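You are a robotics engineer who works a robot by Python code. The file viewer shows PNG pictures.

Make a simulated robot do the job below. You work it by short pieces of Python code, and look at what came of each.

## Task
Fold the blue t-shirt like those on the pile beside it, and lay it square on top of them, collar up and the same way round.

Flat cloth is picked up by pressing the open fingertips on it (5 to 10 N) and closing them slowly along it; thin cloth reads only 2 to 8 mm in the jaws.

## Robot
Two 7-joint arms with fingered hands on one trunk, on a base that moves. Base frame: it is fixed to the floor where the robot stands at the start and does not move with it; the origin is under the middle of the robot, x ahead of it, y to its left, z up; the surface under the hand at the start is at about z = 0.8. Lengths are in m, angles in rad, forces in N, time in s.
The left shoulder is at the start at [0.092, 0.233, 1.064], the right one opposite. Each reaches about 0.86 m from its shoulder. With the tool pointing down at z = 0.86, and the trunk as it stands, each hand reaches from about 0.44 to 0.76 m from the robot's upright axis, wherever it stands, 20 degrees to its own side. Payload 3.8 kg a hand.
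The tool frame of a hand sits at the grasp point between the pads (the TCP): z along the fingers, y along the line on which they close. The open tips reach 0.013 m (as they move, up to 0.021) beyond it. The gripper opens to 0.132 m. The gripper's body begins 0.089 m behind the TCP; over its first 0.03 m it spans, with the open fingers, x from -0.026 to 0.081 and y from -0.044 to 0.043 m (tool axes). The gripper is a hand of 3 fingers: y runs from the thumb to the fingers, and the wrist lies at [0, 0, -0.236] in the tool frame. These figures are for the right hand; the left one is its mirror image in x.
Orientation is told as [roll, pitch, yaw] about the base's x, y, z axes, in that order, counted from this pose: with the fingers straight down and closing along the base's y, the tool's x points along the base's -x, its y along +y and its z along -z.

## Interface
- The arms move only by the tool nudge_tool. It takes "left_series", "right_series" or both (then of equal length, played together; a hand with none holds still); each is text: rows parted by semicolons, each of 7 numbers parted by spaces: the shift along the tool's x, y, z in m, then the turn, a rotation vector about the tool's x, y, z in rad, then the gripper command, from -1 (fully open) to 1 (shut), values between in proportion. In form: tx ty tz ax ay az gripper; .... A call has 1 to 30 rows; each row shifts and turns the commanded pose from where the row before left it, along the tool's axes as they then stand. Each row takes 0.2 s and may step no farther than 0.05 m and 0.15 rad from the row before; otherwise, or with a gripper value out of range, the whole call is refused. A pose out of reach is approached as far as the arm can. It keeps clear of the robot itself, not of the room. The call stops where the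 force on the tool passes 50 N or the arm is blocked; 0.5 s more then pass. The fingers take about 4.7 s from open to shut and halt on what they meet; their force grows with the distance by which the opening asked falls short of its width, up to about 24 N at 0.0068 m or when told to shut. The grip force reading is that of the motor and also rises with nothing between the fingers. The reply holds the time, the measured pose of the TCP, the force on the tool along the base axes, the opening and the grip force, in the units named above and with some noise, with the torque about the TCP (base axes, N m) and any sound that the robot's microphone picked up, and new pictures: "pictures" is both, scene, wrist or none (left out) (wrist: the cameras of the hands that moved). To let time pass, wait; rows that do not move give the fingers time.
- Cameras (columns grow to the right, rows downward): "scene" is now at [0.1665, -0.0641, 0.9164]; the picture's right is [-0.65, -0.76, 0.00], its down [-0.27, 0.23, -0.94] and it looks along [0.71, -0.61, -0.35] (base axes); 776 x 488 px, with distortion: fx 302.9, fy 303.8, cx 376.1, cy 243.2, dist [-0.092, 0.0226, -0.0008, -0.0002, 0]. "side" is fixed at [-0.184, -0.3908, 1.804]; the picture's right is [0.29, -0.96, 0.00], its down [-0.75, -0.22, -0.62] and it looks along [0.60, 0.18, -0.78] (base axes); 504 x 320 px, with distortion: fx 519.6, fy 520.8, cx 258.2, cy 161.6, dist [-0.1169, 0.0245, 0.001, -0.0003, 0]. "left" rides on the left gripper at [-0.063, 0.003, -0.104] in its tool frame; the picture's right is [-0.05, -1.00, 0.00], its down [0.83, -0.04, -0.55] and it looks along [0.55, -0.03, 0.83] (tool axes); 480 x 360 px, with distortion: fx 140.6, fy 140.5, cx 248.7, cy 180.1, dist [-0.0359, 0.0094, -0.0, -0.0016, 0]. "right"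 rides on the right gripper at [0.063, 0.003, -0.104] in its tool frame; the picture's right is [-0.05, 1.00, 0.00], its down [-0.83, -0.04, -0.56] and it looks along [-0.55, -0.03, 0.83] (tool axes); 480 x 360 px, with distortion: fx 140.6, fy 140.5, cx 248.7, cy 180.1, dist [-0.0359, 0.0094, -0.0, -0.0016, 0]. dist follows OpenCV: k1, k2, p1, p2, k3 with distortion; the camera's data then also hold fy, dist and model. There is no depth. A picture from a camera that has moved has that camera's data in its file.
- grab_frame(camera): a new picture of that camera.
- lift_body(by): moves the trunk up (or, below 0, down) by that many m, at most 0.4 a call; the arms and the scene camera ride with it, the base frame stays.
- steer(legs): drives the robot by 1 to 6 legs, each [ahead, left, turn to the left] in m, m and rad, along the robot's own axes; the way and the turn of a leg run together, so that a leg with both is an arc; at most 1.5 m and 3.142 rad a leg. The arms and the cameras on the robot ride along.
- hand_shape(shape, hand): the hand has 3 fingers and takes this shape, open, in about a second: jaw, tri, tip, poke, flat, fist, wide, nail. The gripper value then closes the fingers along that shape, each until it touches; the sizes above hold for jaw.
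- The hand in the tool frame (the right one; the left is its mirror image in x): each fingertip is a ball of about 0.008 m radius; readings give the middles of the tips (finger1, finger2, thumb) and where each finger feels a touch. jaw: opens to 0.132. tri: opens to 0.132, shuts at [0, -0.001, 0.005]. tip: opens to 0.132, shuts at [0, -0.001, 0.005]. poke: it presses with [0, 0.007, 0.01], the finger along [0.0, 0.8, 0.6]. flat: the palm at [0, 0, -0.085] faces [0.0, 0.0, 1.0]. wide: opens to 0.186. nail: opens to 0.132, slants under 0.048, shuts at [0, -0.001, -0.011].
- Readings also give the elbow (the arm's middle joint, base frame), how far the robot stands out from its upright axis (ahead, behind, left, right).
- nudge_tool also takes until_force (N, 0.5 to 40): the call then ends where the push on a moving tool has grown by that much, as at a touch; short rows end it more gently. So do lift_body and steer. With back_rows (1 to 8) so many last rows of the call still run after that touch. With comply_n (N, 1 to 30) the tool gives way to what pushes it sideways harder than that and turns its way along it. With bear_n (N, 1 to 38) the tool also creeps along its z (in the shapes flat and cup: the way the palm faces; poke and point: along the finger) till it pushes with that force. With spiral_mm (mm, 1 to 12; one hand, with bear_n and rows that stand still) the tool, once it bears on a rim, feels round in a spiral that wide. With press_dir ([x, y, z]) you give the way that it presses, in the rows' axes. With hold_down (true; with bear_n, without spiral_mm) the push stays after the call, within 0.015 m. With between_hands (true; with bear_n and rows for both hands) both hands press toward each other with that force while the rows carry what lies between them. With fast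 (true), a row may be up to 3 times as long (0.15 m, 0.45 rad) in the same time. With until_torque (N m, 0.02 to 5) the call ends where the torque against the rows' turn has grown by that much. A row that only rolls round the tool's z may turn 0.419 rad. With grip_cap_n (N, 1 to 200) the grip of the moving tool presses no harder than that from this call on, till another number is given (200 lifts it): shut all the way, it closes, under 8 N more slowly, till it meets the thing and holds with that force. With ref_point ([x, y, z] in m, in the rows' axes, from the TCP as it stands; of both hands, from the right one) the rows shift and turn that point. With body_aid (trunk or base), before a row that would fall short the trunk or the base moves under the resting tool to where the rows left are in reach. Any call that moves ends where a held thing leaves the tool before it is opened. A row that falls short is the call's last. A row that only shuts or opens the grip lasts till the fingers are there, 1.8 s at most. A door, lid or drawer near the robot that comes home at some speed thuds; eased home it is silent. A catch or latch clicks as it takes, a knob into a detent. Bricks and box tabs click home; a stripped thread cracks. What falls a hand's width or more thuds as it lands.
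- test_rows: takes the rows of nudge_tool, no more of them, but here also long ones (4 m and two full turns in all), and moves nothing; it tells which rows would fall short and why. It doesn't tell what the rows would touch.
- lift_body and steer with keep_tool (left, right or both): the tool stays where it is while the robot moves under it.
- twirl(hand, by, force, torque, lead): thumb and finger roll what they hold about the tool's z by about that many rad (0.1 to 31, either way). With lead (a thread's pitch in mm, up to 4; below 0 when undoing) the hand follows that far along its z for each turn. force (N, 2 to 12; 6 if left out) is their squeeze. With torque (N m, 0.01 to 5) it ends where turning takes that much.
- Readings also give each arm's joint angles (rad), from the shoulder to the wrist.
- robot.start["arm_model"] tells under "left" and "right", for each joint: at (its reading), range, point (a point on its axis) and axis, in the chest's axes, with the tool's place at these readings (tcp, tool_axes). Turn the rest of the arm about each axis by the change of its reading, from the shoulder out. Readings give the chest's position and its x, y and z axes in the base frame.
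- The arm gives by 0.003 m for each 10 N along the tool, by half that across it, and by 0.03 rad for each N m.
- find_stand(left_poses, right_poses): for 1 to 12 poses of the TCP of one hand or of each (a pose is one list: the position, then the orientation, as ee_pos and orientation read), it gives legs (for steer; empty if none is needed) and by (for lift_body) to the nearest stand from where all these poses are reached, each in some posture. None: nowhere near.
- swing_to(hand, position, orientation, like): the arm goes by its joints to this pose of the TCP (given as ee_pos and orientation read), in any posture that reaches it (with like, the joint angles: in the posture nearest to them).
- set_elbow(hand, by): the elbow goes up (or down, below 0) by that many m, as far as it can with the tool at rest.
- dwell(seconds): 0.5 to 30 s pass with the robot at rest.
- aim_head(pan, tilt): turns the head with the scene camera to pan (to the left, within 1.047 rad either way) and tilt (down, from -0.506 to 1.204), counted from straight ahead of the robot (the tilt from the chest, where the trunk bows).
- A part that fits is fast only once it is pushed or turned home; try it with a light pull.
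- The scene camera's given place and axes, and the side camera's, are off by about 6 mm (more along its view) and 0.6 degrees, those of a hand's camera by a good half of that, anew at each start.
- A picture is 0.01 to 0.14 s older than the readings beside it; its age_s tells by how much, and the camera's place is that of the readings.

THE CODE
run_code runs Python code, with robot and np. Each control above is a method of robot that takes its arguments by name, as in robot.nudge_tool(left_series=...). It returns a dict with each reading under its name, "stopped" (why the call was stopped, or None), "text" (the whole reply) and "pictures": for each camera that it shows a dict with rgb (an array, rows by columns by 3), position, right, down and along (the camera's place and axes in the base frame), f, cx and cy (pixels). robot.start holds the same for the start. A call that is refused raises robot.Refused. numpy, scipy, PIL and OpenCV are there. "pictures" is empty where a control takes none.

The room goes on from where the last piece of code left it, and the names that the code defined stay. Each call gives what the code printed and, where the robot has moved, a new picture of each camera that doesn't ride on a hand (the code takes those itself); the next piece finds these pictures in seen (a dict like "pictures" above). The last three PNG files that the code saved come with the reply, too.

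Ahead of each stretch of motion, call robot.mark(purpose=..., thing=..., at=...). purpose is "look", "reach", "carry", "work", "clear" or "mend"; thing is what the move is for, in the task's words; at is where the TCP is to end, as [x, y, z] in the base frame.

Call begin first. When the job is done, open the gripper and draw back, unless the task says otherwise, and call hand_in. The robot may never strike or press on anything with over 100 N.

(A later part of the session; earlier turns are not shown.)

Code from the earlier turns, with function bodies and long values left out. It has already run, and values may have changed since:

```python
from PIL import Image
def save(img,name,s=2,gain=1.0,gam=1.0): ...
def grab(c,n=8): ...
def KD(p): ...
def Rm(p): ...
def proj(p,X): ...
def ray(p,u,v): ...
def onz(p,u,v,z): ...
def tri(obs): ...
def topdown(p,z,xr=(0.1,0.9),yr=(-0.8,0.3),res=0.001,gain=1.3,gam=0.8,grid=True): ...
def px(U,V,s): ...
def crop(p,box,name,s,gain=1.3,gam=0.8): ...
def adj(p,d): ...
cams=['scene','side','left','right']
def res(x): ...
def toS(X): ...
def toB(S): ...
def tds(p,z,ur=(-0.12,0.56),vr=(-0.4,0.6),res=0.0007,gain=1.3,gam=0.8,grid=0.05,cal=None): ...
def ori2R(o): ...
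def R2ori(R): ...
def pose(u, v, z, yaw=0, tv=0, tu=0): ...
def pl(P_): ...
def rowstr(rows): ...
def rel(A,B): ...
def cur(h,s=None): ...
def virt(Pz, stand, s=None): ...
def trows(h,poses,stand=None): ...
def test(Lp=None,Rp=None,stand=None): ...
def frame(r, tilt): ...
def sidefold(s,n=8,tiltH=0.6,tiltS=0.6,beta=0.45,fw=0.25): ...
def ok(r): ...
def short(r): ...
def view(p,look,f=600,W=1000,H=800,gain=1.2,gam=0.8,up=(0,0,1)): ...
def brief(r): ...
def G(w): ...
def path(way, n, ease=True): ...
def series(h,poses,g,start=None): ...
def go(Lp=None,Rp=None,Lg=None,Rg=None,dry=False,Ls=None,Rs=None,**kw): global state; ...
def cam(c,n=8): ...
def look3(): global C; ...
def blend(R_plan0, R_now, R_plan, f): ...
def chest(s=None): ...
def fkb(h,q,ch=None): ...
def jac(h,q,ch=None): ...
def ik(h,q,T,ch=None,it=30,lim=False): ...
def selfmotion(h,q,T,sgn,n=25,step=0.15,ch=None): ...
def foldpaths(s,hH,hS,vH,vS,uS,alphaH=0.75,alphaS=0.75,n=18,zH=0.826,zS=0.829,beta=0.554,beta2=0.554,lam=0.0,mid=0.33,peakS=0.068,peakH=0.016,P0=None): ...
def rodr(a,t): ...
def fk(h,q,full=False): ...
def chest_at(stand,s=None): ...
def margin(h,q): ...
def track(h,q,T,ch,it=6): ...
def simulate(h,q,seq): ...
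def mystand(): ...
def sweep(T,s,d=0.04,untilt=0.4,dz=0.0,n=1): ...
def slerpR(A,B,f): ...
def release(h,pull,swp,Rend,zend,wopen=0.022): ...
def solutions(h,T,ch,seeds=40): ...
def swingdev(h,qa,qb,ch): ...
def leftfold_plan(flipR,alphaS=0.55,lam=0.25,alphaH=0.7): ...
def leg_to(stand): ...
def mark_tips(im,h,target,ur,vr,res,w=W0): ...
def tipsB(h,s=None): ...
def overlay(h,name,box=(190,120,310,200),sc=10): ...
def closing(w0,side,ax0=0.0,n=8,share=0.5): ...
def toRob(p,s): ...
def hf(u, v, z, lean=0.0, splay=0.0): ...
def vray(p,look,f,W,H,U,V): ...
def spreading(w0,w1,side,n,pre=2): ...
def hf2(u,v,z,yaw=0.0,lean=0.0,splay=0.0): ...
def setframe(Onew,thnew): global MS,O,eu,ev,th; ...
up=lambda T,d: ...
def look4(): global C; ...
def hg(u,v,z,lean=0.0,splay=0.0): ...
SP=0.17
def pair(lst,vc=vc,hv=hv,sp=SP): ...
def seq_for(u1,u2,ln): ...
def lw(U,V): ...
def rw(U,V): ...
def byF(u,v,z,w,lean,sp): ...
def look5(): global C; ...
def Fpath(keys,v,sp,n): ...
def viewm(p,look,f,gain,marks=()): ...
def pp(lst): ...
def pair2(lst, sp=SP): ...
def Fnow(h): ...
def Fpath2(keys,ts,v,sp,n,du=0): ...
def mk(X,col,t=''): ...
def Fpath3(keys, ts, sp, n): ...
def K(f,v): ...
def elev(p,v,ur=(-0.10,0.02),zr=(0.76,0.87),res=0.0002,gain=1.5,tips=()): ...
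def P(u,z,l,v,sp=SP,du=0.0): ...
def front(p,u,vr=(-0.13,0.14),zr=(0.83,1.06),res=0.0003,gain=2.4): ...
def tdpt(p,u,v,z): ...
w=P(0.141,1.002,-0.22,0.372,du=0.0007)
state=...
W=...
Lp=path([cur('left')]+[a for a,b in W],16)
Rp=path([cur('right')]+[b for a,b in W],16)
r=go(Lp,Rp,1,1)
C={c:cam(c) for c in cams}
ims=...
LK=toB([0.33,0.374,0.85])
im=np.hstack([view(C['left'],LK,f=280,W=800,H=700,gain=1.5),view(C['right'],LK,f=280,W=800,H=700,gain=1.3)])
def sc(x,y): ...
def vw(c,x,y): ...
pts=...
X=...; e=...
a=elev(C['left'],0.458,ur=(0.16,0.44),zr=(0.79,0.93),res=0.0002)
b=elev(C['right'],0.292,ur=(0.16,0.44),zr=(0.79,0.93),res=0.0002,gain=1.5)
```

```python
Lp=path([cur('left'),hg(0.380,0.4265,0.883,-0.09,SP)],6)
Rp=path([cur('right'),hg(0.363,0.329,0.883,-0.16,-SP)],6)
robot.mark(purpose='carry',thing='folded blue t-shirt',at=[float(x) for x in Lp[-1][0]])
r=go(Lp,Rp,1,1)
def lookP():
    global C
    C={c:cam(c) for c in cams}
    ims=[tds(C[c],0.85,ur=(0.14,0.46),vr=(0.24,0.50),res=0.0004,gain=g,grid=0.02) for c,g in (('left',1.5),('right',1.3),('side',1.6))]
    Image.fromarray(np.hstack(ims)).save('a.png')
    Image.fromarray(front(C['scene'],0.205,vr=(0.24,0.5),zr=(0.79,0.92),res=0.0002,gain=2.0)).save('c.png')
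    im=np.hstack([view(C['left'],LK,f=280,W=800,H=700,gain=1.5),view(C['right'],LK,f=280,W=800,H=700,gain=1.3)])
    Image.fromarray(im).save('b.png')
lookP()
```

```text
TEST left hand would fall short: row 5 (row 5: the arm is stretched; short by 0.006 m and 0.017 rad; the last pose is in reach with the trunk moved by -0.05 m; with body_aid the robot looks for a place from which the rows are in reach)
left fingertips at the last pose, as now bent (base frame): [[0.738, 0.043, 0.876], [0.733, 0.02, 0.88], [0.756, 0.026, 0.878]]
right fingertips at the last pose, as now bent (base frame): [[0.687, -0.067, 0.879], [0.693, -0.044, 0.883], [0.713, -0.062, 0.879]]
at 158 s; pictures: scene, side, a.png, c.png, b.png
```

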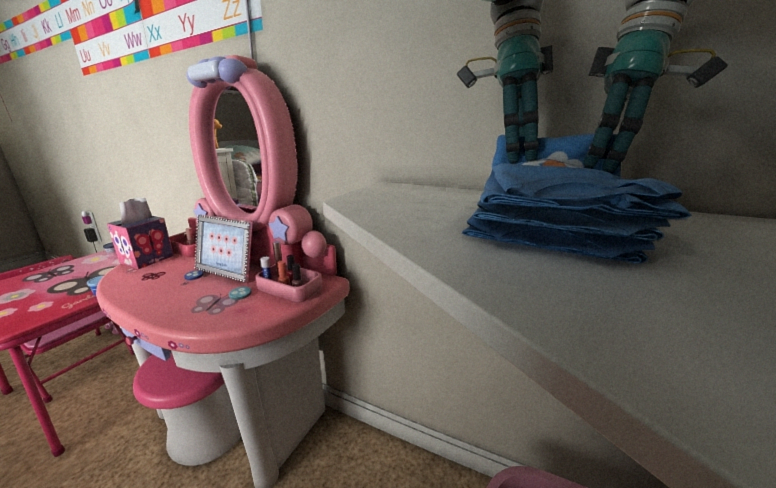

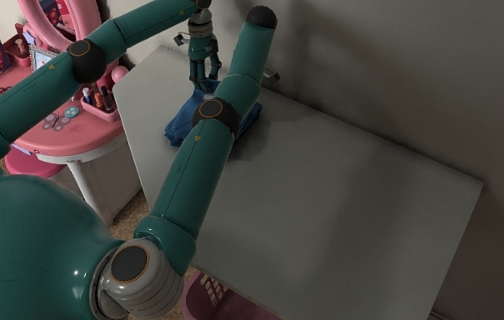

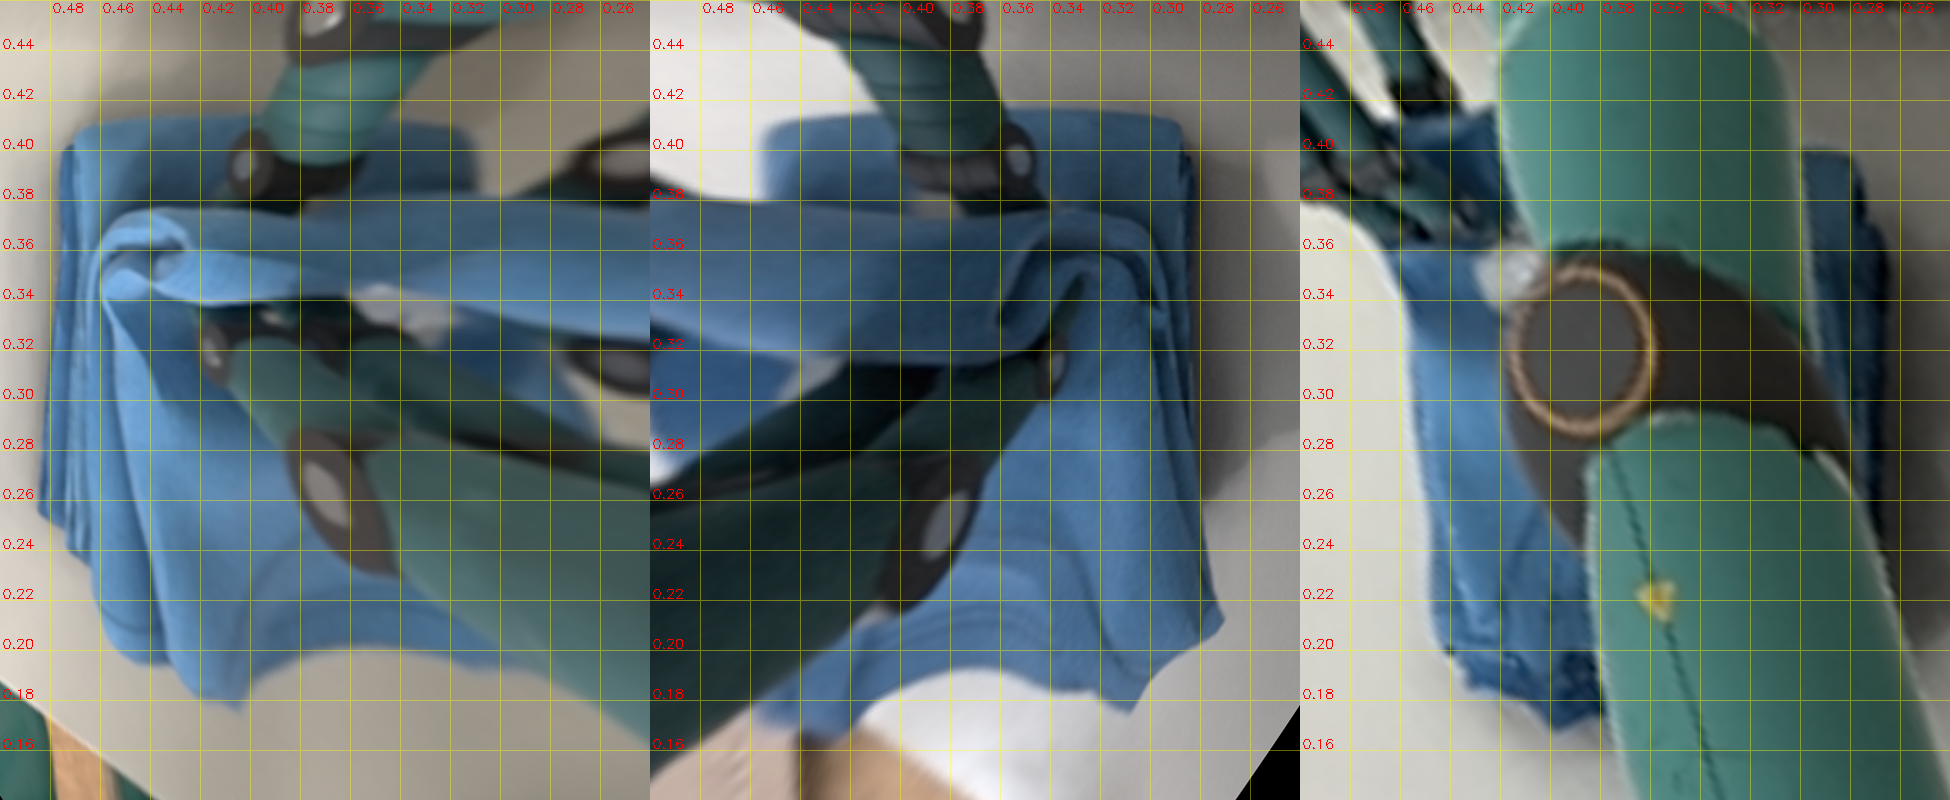

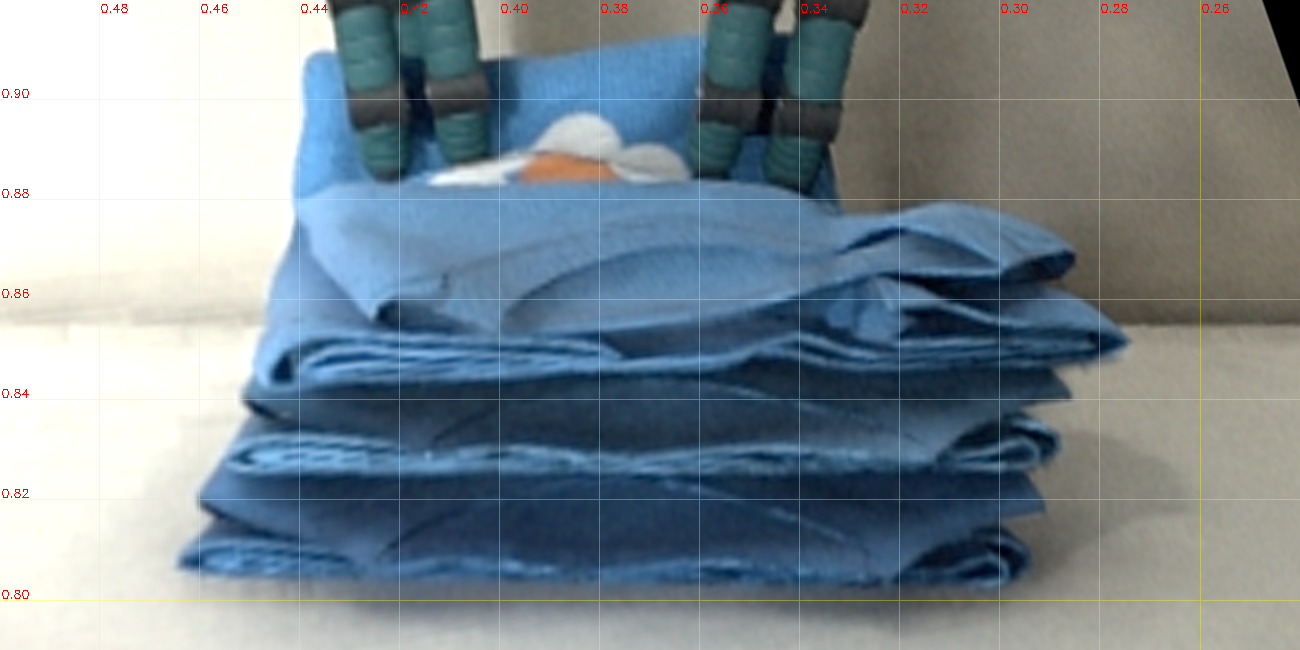

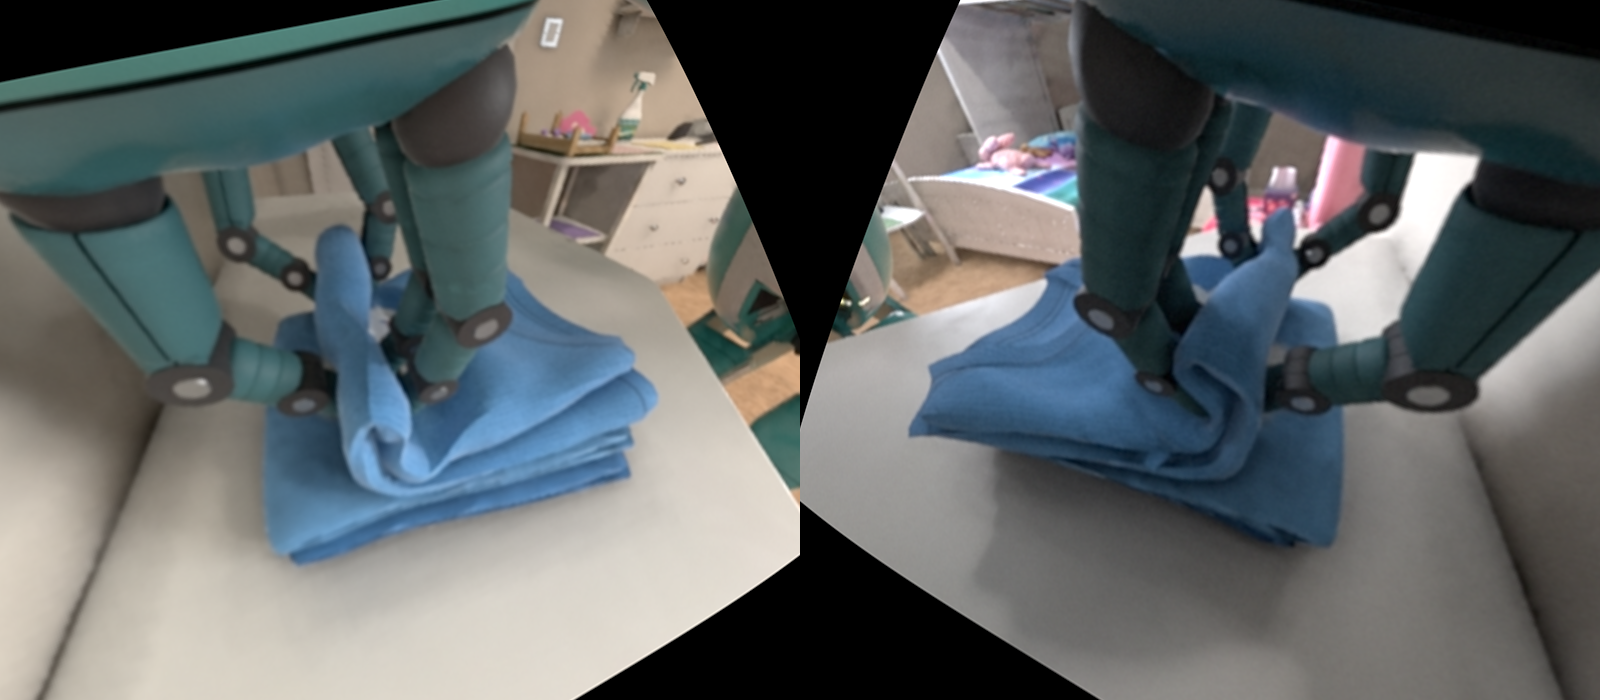

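```python
Lp=path([cur('left'),hg(0.380,0.4265,0.883,-0.03,SP)],6)
Rp=path([cur('right'),hg(0.363,0.329,0.883,-0.13,-SP)],6)
robot.mark(purpose='carry',thing='folded blue t-shirt',at=[float(x) for x in Lp[-1][0]])
r=go(Lp,Rp,1,1)
lookP()
```

```text
left S [0.3817 0.4255 0.8829] z-axis [-0.03 -0.17 -0.99] y-axis [-1.    0.    0.03] F [-0.9 -0.8 -0.3] w 0.0016 gf 12.0
right S [0.3632 0.3289 0.8832] z-axis [-0.13  0.17 -0.98] y-axis [-0.99 -0.    0.14] F [-0.2  1.1  0.4] w 0.0118 gf 12.1
t 159.9 stopped None stand [-0.292  0.365] 0.009 chest [0.119, 0.133, 1.0503]
at 160 s; pictures: scene, side, a.png, c.png, b.png
```

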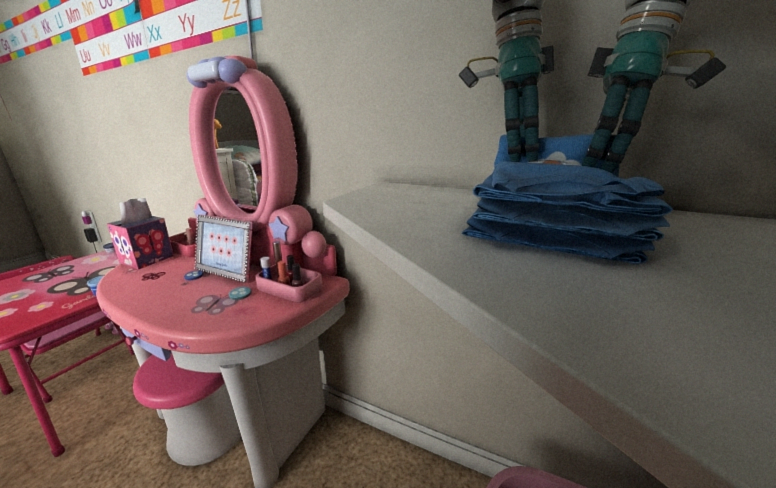

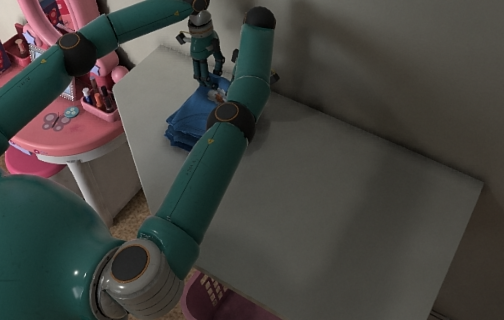

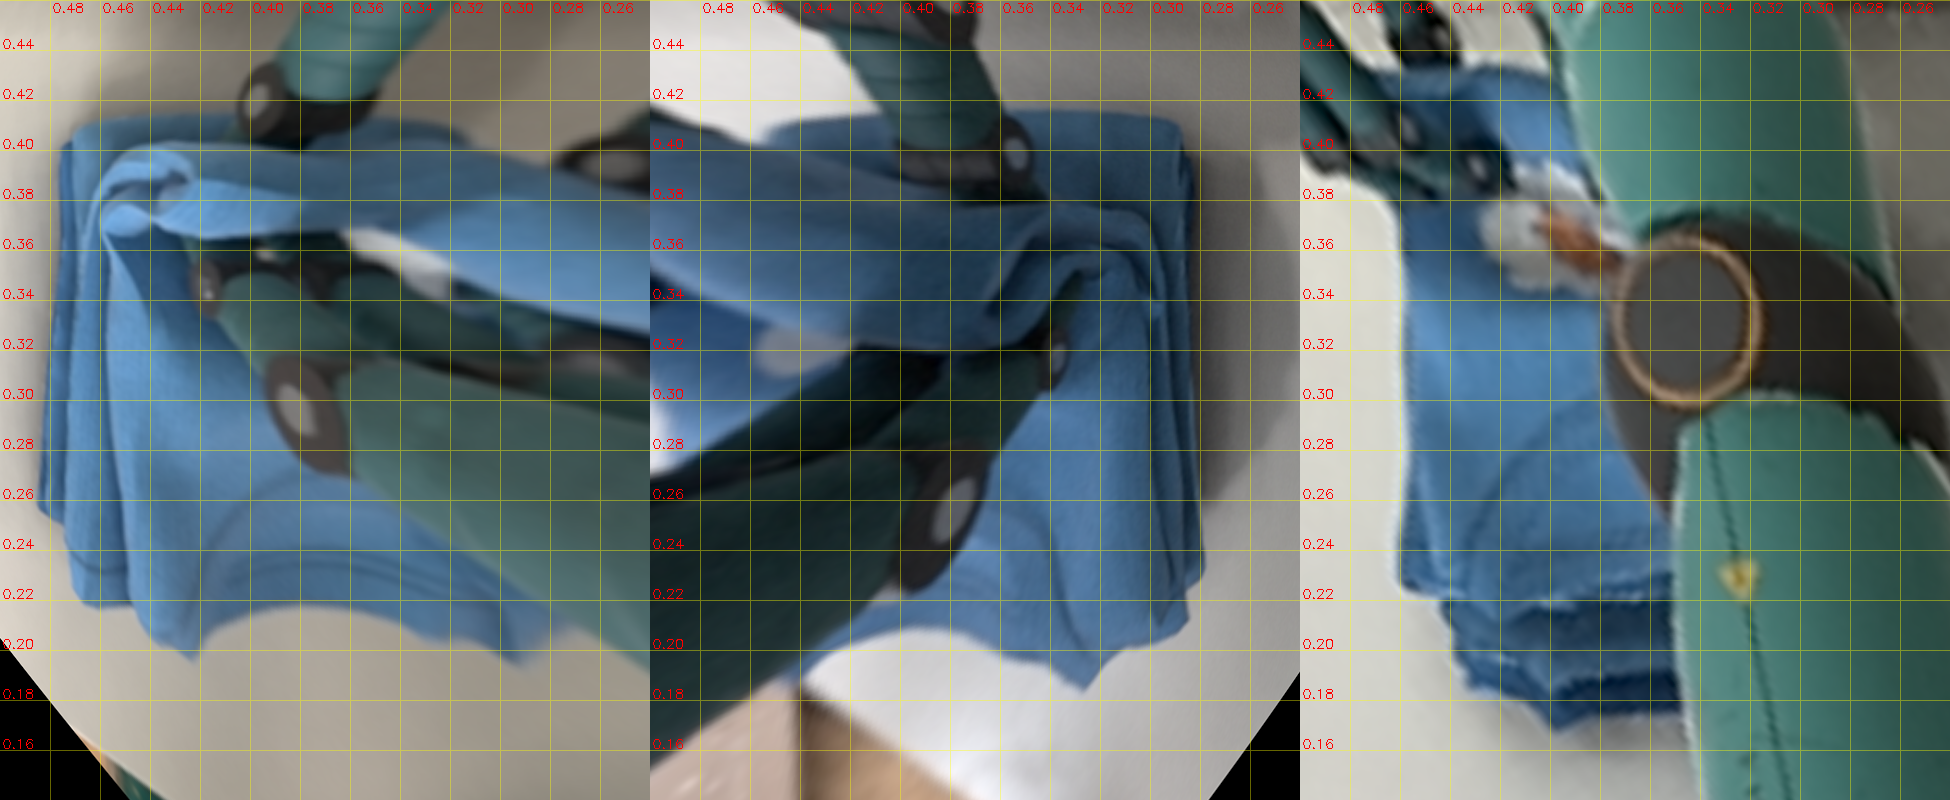

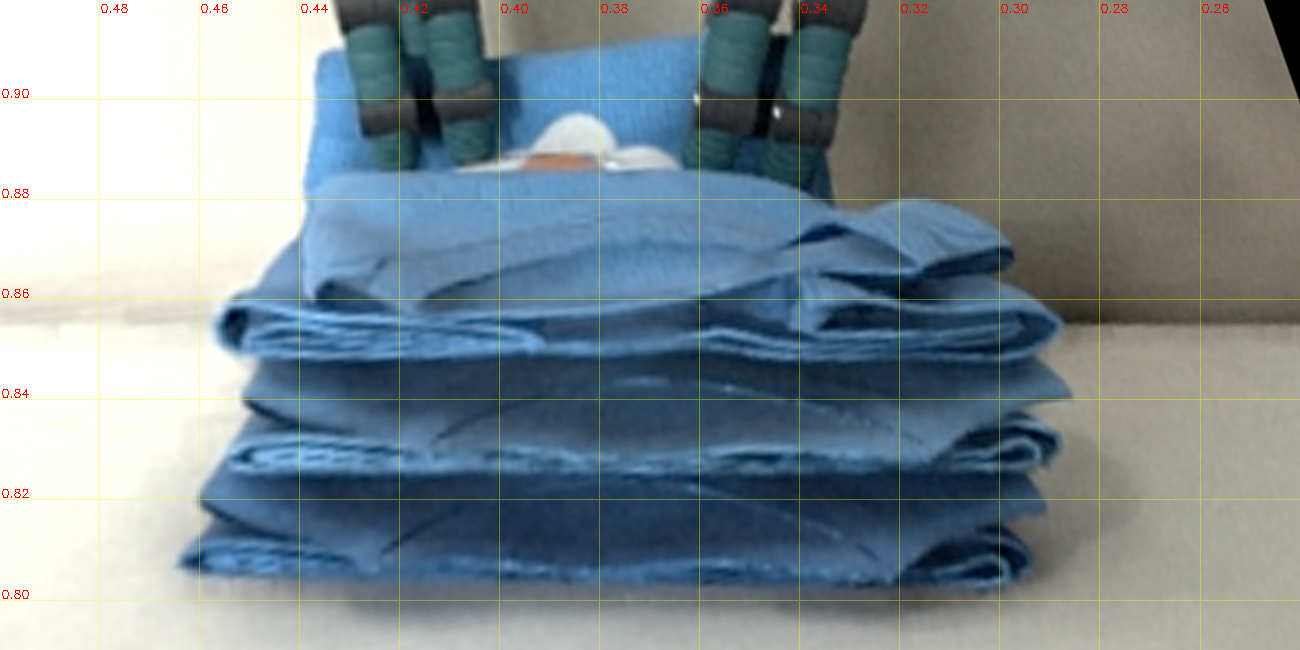

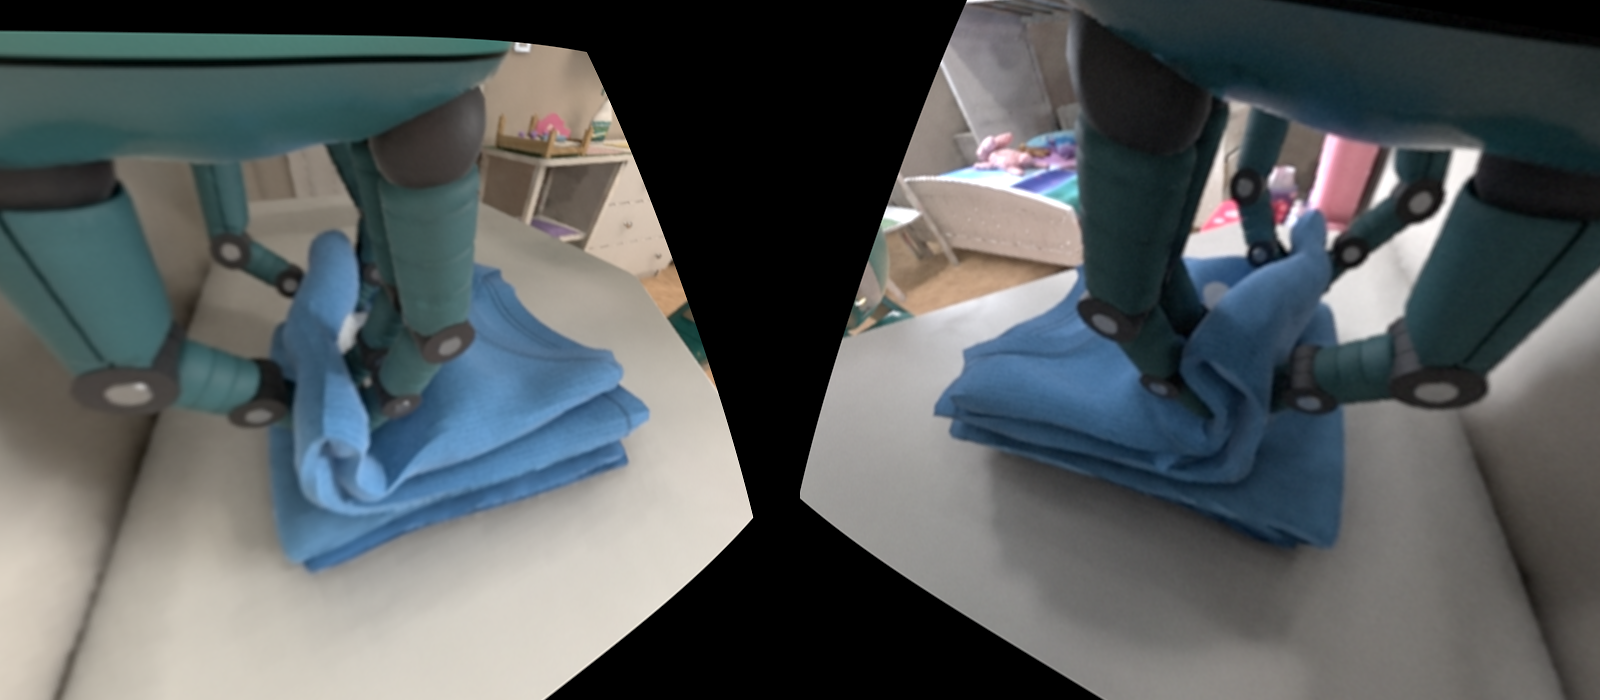

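```python
fl,fr_=Fnow('left'),Fnow('right'); print(fl,fr_)
ts=[0,3,7,12]
kL=[(0.3735,0.425,0.878,0.0,-0.03),(0.372,0.425,0.879,0.016,0.07),(0.374,0.425,0.882,0.038,0.18),(0.381,0.425,0.888,0.06,0.28)]
kR=[(0.3545,0.3295,0.8793,0.0,-0.13),(0.354,0.3295,0.880,0.016,-0.02),(0.358,0.3295,0.883,0.038,0.14),(0.368,0.3295,0.889,0.06,0.28)]
Lp,Lg,x=Fpath3(kL,ts,SP,12); Rp,Rg,_=Fpath3(kR,ts,-SP,12)
print(np.round(x,4)); print(np.round(toS(Lp[0][0]),4),np.round(toS(Rp[0][0]),4))
robot.mark(purpose='clear',thing='folded blue t-shirt',at=[float(x) for x in Lp[-1][0]])
r=go(Lp,Rp,Lg,Rg)
lookP()
```

```text
[0.37240945 0.42416297 0.8774094 ] [0.35061984 0.32979002 0.88099214]
[[0.3727 0.425  0.8782 0.0053 0.0051]
 [0.3722 0.425  0.8786 0.0106 0.0386]
 [0.372  0.425  0.879  0.016  0.07  ]
 [0.3722 0.425  0.8796 0.0216 0.0998]
 [0.3726 0.425  0.8803 0.0273 0.1285]
 [0.3733 0.425  0.8811 0.0328 0.1554]
 [0.374  0.425  0.882  0.038  0.18  ]
 [0.3749 0.425  0.883  0.0428 0.2028]
 [0.3761 0.425  0.8841 0.0475 0.2244]
 [0.3775 0.425  0.8853 0.0519 0.2446]
 [0.3792 0.425  0.8866 0.0561 0.2632]
 [0.381  0.425  0.888  0.06   0.28  ]]
[0.3833 0.4258 0.8832] [0.3652 0.3287 0.8833]
left S [0.416  0.4262 0.9038] z-axis [ 0.27 -0.16 -0.95] y-axis [-0.96 -0.   -0.28] F [-0.2  0.3 -0.3] w 0.0596 gf 0.0
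right S [0.4037 0.3282 0.9048] z-axis [ 0.28  0.17 -0.95] y-axis [-0.96 -0.   -0.28] F [-0.2  0.6 -0.2] w 0.059 gf 0.1
t 162.8 stopped None stand [-0.292  0.365] 0.009 chest [0.1191, 0.1332, 1.0503]
at 163 s; pictures: scene, side, a.png, c.png, b.png
```

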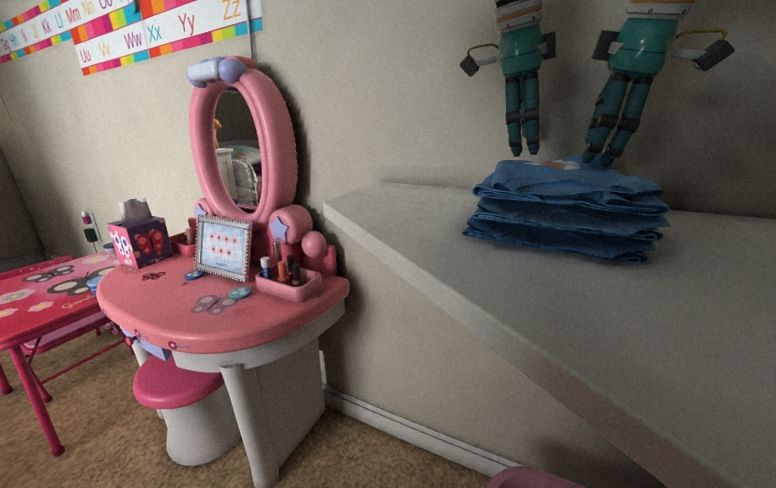

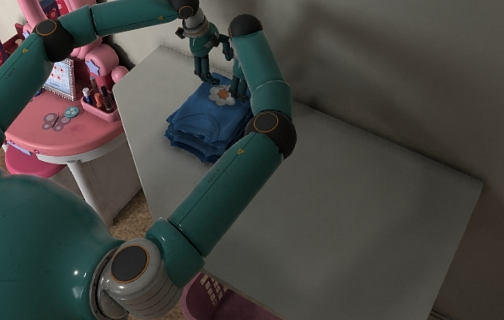

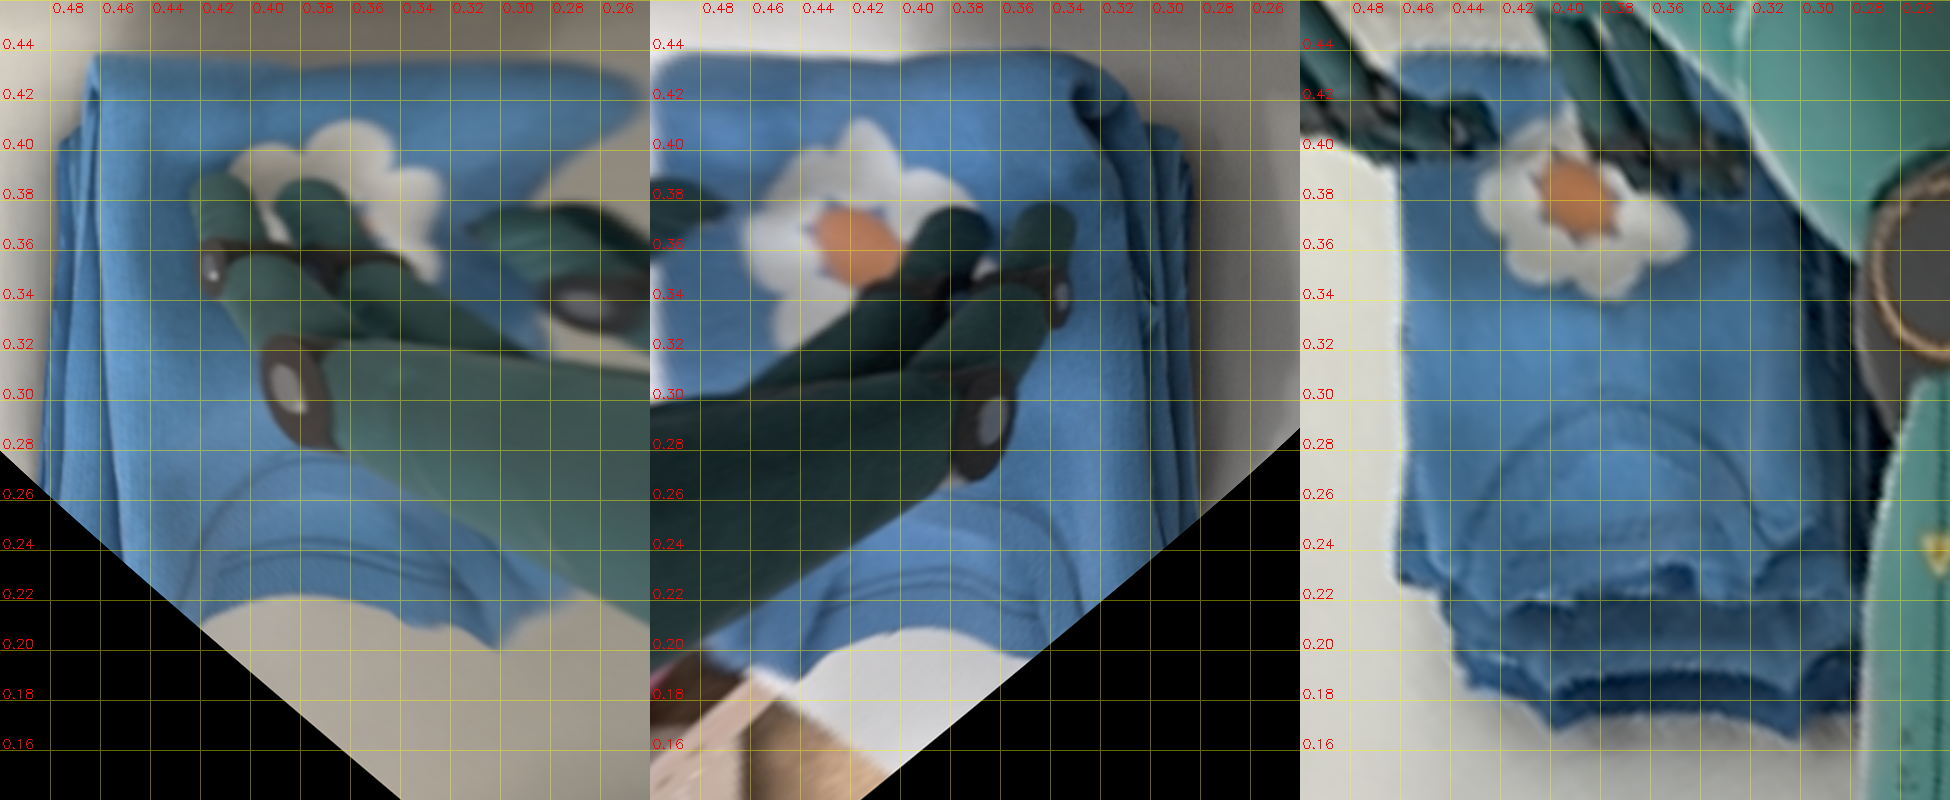

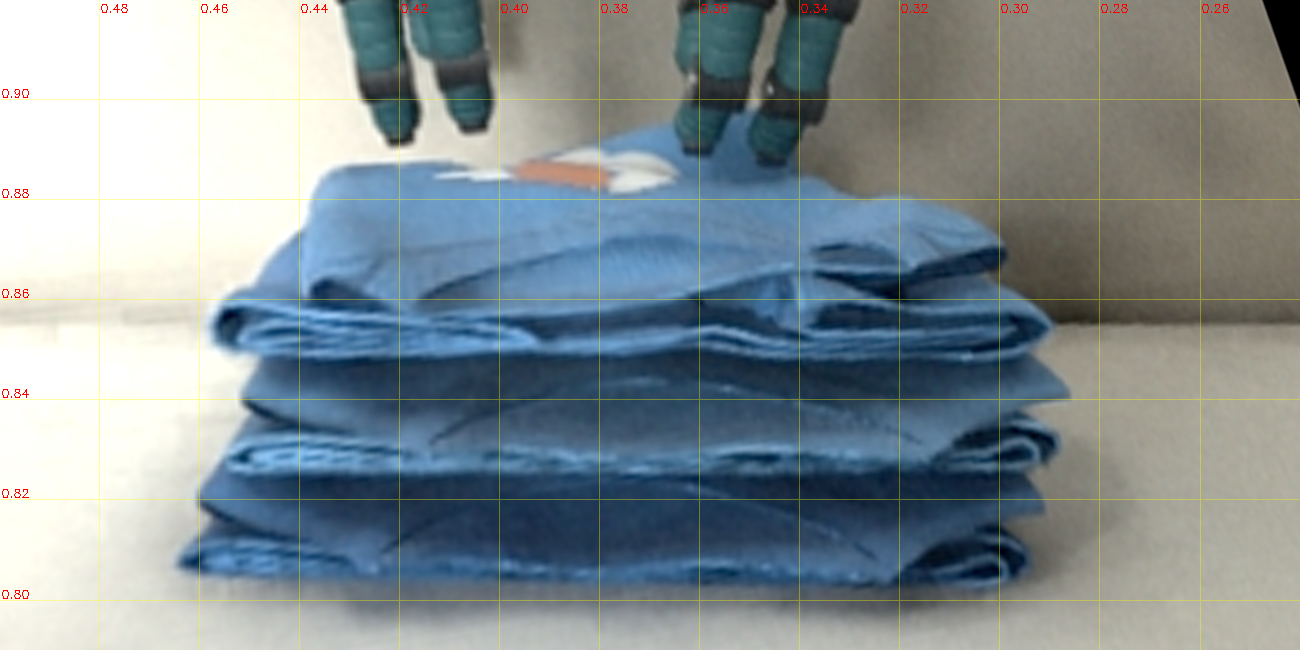

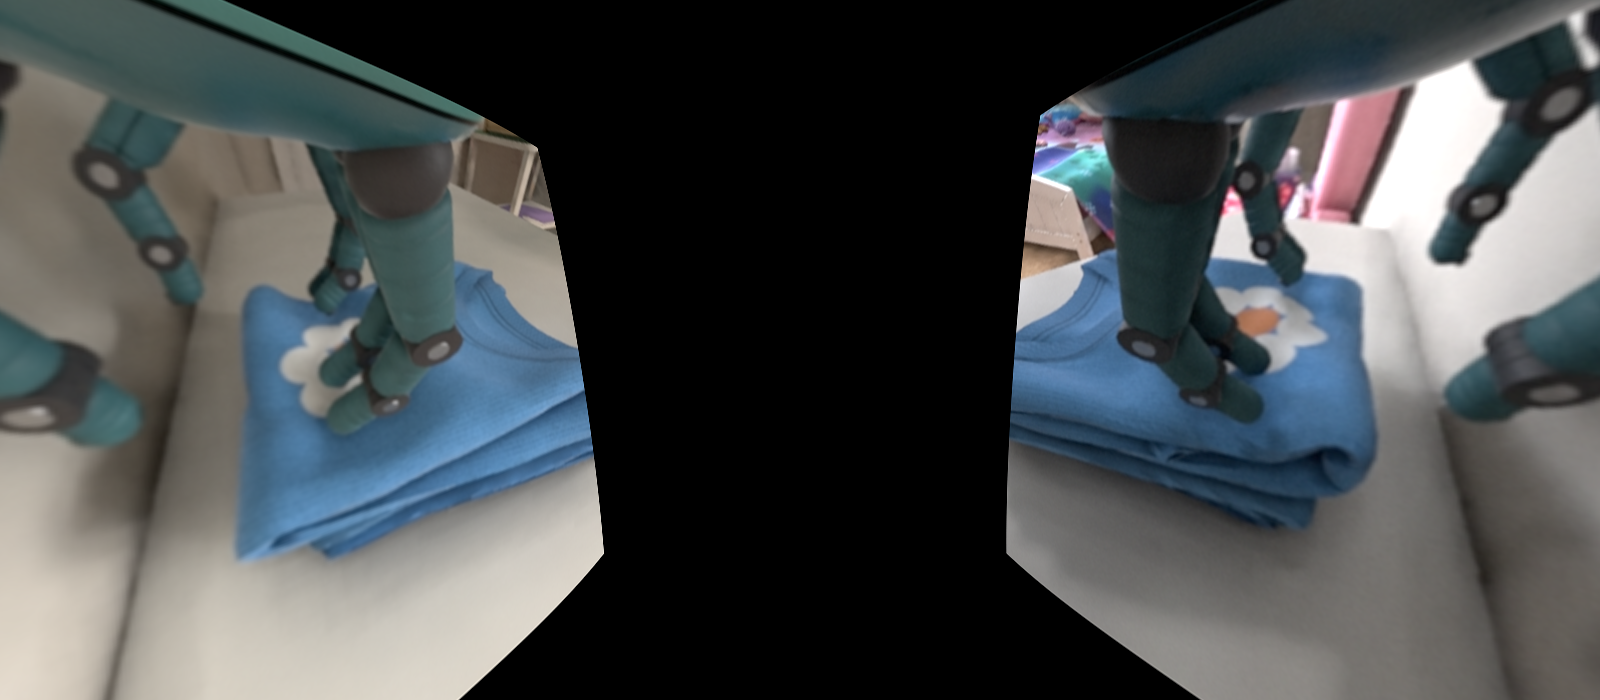

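```python
def fr(v,z,u=0.205): return (C['scene'],)+tuple(proj(C['scene'],toB([u,v,z])))
pts={'flower':[tdpt(C['right'],0.362,0.416,0.85),tdpt(C['side'],0.379,0.389,0.85),fr(0.3875,0.885)],
     'farL':[tdpt(C['left'],0.438,0.462,0.85),tdpt(C['right'],0.439,0.497,0.85),tdpt(C['side'],0.438,0.46,0.85)],
     'farR':[tdpt(C['left'],0.42,0.24,0.85),tdpt(C['right'],0.43,0.325,0.85)],
     'tipR':[tdpt(C['left'],0.2,0.302,0.85),fr(0.318,0.866),tdpt(C['side'],0.22,0.328,0.85)],
     'tipL':[tdpt(C['left'],0.203,0.424,0.85),fr(0.418,0.858),tdpt(C['side'],0.21,0.42,0.85)],
     'neck':[tdpt(C['left'],0.222,0.378,0.85),tdpt(C['right'],0.209,0.392,0.85)]}
for k,o in pts.items():
    X,e=tri(o); print(k,np.round(toS(X),4),e)
a=elev(C['left'],0.462,ur=(0.24,0.46),zr=(0.79,0.92),res=0.0002); b=elev(C['right'],0.298,ur=(0.24,0.46),zr=(0.79,0.92),res=0.0002,gain=1.7)
Image.fromarray(np.vstack([a,b])).save('b.png')
Image.fromarray(front(C['scene'],0.41,vr=(0.24,0.5),zr=(0.82,0.92),res=0.0002,gain=2.0)).save('c.png')
crop(C['side'],(150,60,280,180),'a.png',8,1.9)
```

```text
flower [0.3627 0.3789 0.8733] [array([ 1.8, -5.4]), array([-0.9, -1.3]), array([-0.8, -1.9])]
farL [0.4319 0.4623 0.8623] [array([-1.8,  4.1]), array([ 0. , -4.1]), array([-2.3, -2.4])]
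farR [0.4131 0.3063 0.886 ] [array([1.3, 0.2]), array([ 2.4, -0. ])]
tipR [0.2126 0.3181 0.8631] [array([-2.5,  1.8]), array([-3.4,  1.7]), array([1.1, 0.1])]
tipL [0.2076 0.4206 0.8544] [array([9.3, 5.9]), array([-3.1,  2.9]), array([-1. , -0.7])]
neck [0.2237 0.3817 0.8573] [array([-5.5,  2.9]), array([-4.9, -2.9])]
at 163 s; pictures: b.png, c.png, a.png
```

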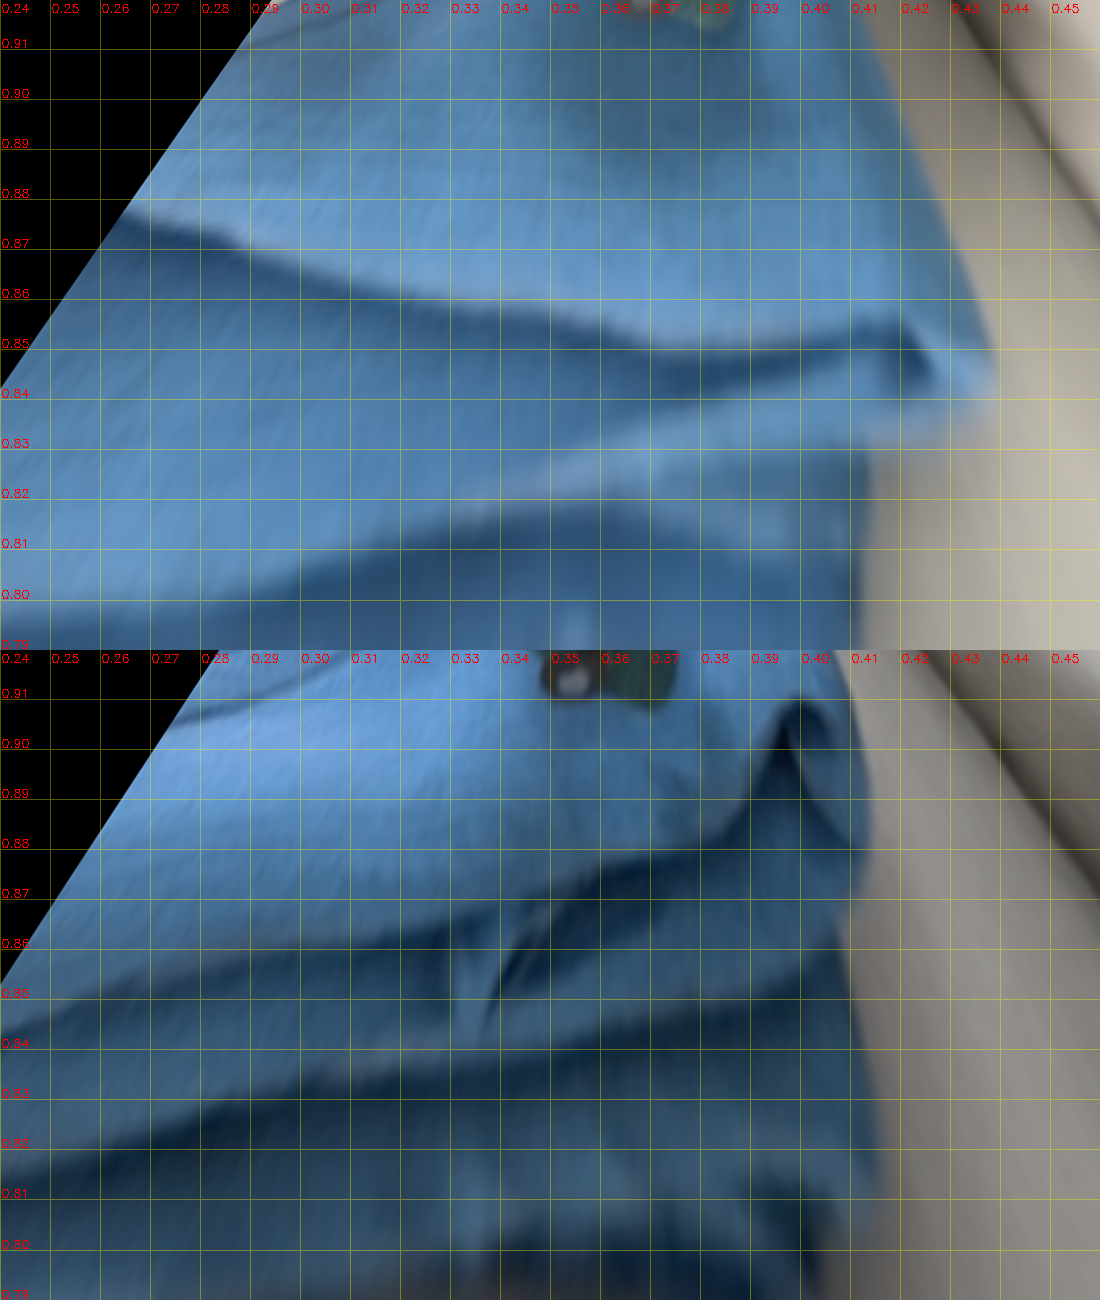

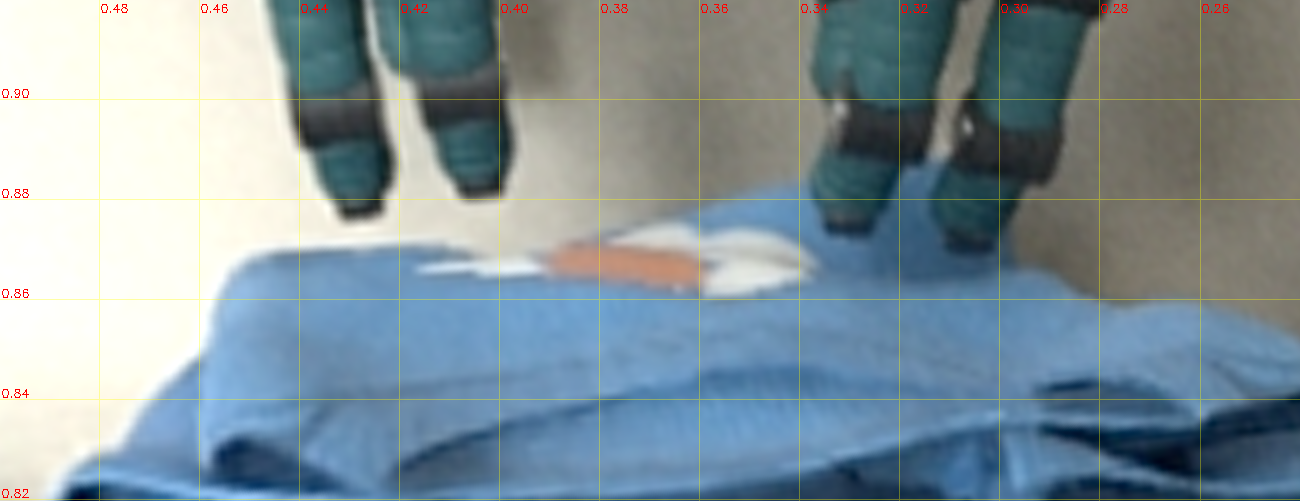

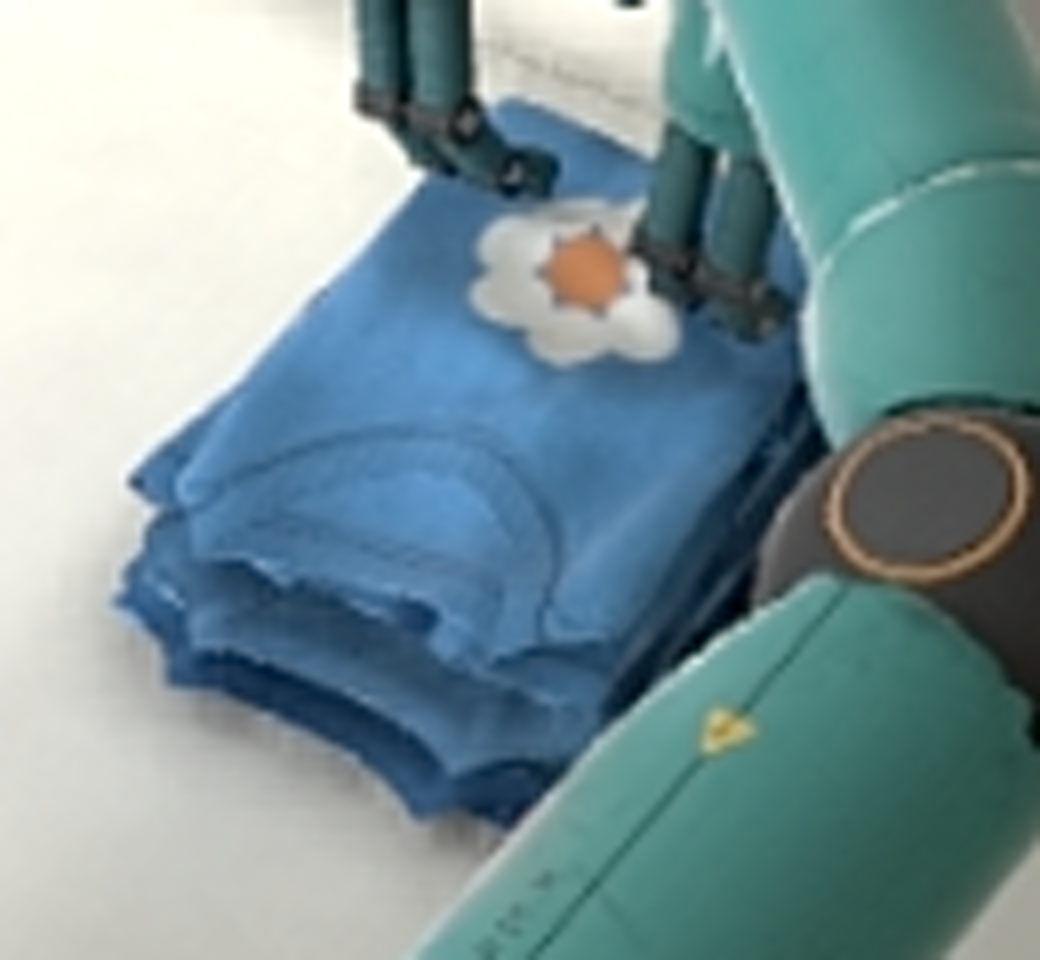

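```python
kR=[(0.368,0.3295,0.889,0.06,0.28),(0.381,0.325,0.901,0.052,0.3),(0.396,0.321,0.900,0.044,0.32),(0.403,0.320,0.885,0.038,0.32),(0.408,0.320,0.869,0.035,0.32),(0.410,0.320,0.860,0.035,0.32)]
Rp,Rg,x=Fpath3(kR,[0,3,6,9.5,13,16],-SP,16)
# three closing rows: lift straight off again
for dz in (0.008,0.02,0.034):
    Rp.append(byF(0.410,0.320,0.860+dz,0.035,0.32,-SP)); Rg.append(G(0.035))
robot.mark(purpose='work',thing='folded blue t-shirt (press its corner flat)',at=[float(x) for x in Rp[15][0]])
r=go(None,Rp,None,Rg,until_force=4,back_rows=3)
print(state['text'][:400])
C={c:cam(c) for c in cams}
a=elev(C['left'],0.462,ur=(0.24,0.46),zr=(0.79,0.92),res=0.0002); b=elev(C['right'],0.298,ur=(0.24,0.46),zr=(0.79,0.92),res=0.0002,gain=1.7)
Image.fromarray(np.vstack([front(C['scene'],0.41,vr=(0.24,0.5),zr=(0.82,0.92),res=0.0002,gain=2.0),front(C['scene'],0.205,vr=(0.24,0.5),zr=(0.79,0.90),res=0.0002,gain=2.0)])).save('c.png')
LK=toB([0.38,0.374,0.85])
im=np.hstack([view(C['left'],LK,f=330,W=800,H=700,gain=1.5),view(C['right'],LK,f=330,W=800,H=700,gain=1.5)])
Image.fromarray(im).save('b.png')
ims=[tds(C[c],0.865,ur=(0.14,0.46),vr=(0.24,0.50),res=0.0004,gain=g,grid=0.02) for c,g in (('left',1.5),('right',1.3),('side',1.6))]
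Image.fromarray(np.hstack(ims)).save('a.png')
```

```text
left S [0.4159 0.4263 0.9038] z-axis [ 0.27 -0.17 -0.95] y-axis [-0.96 -0.   -0.28] F [-0.1  0.3 -0.2] w 0.0596 gf 0.0
right S [0.4315 0.3199 0.9017] z-axis [ 0.31  0.17 -0.94] y-axis [-0.95 -0.   -0.32] F [-0.7  0.  -0.4] w 0.0368 gf 0.0
t 167.7 stopped None stand [-0.292  0.365] 0.009 chest [0.1191, 0.1333, 1.0503]
clock: 167.7
left_ee_pos: [0.7785, 0.0214, 0.9038]
left_orientation: [-0.283, 0.162, 1.269]
left_wrist_force: [0.0, 0.3, -0.2]
left_moment: [-0.04, 0.0, -0.01]
left_width: 0.0596
left_grasp_force: 0.0
left_shape: jaw
left_fingertips: [[-0.0119, 0.0386, 0.0045], [0.0121, 0.0376, 0.0047], [0.0, -0.0391, 0.0035]]
left_joint angles: [2.178, 0.695, -1.442, 0.962, -1.44, 1.283, 0.719]
left_elbow: [0.539
at 168 s; pictures: scene, side, c.png, b.png, a.png
```

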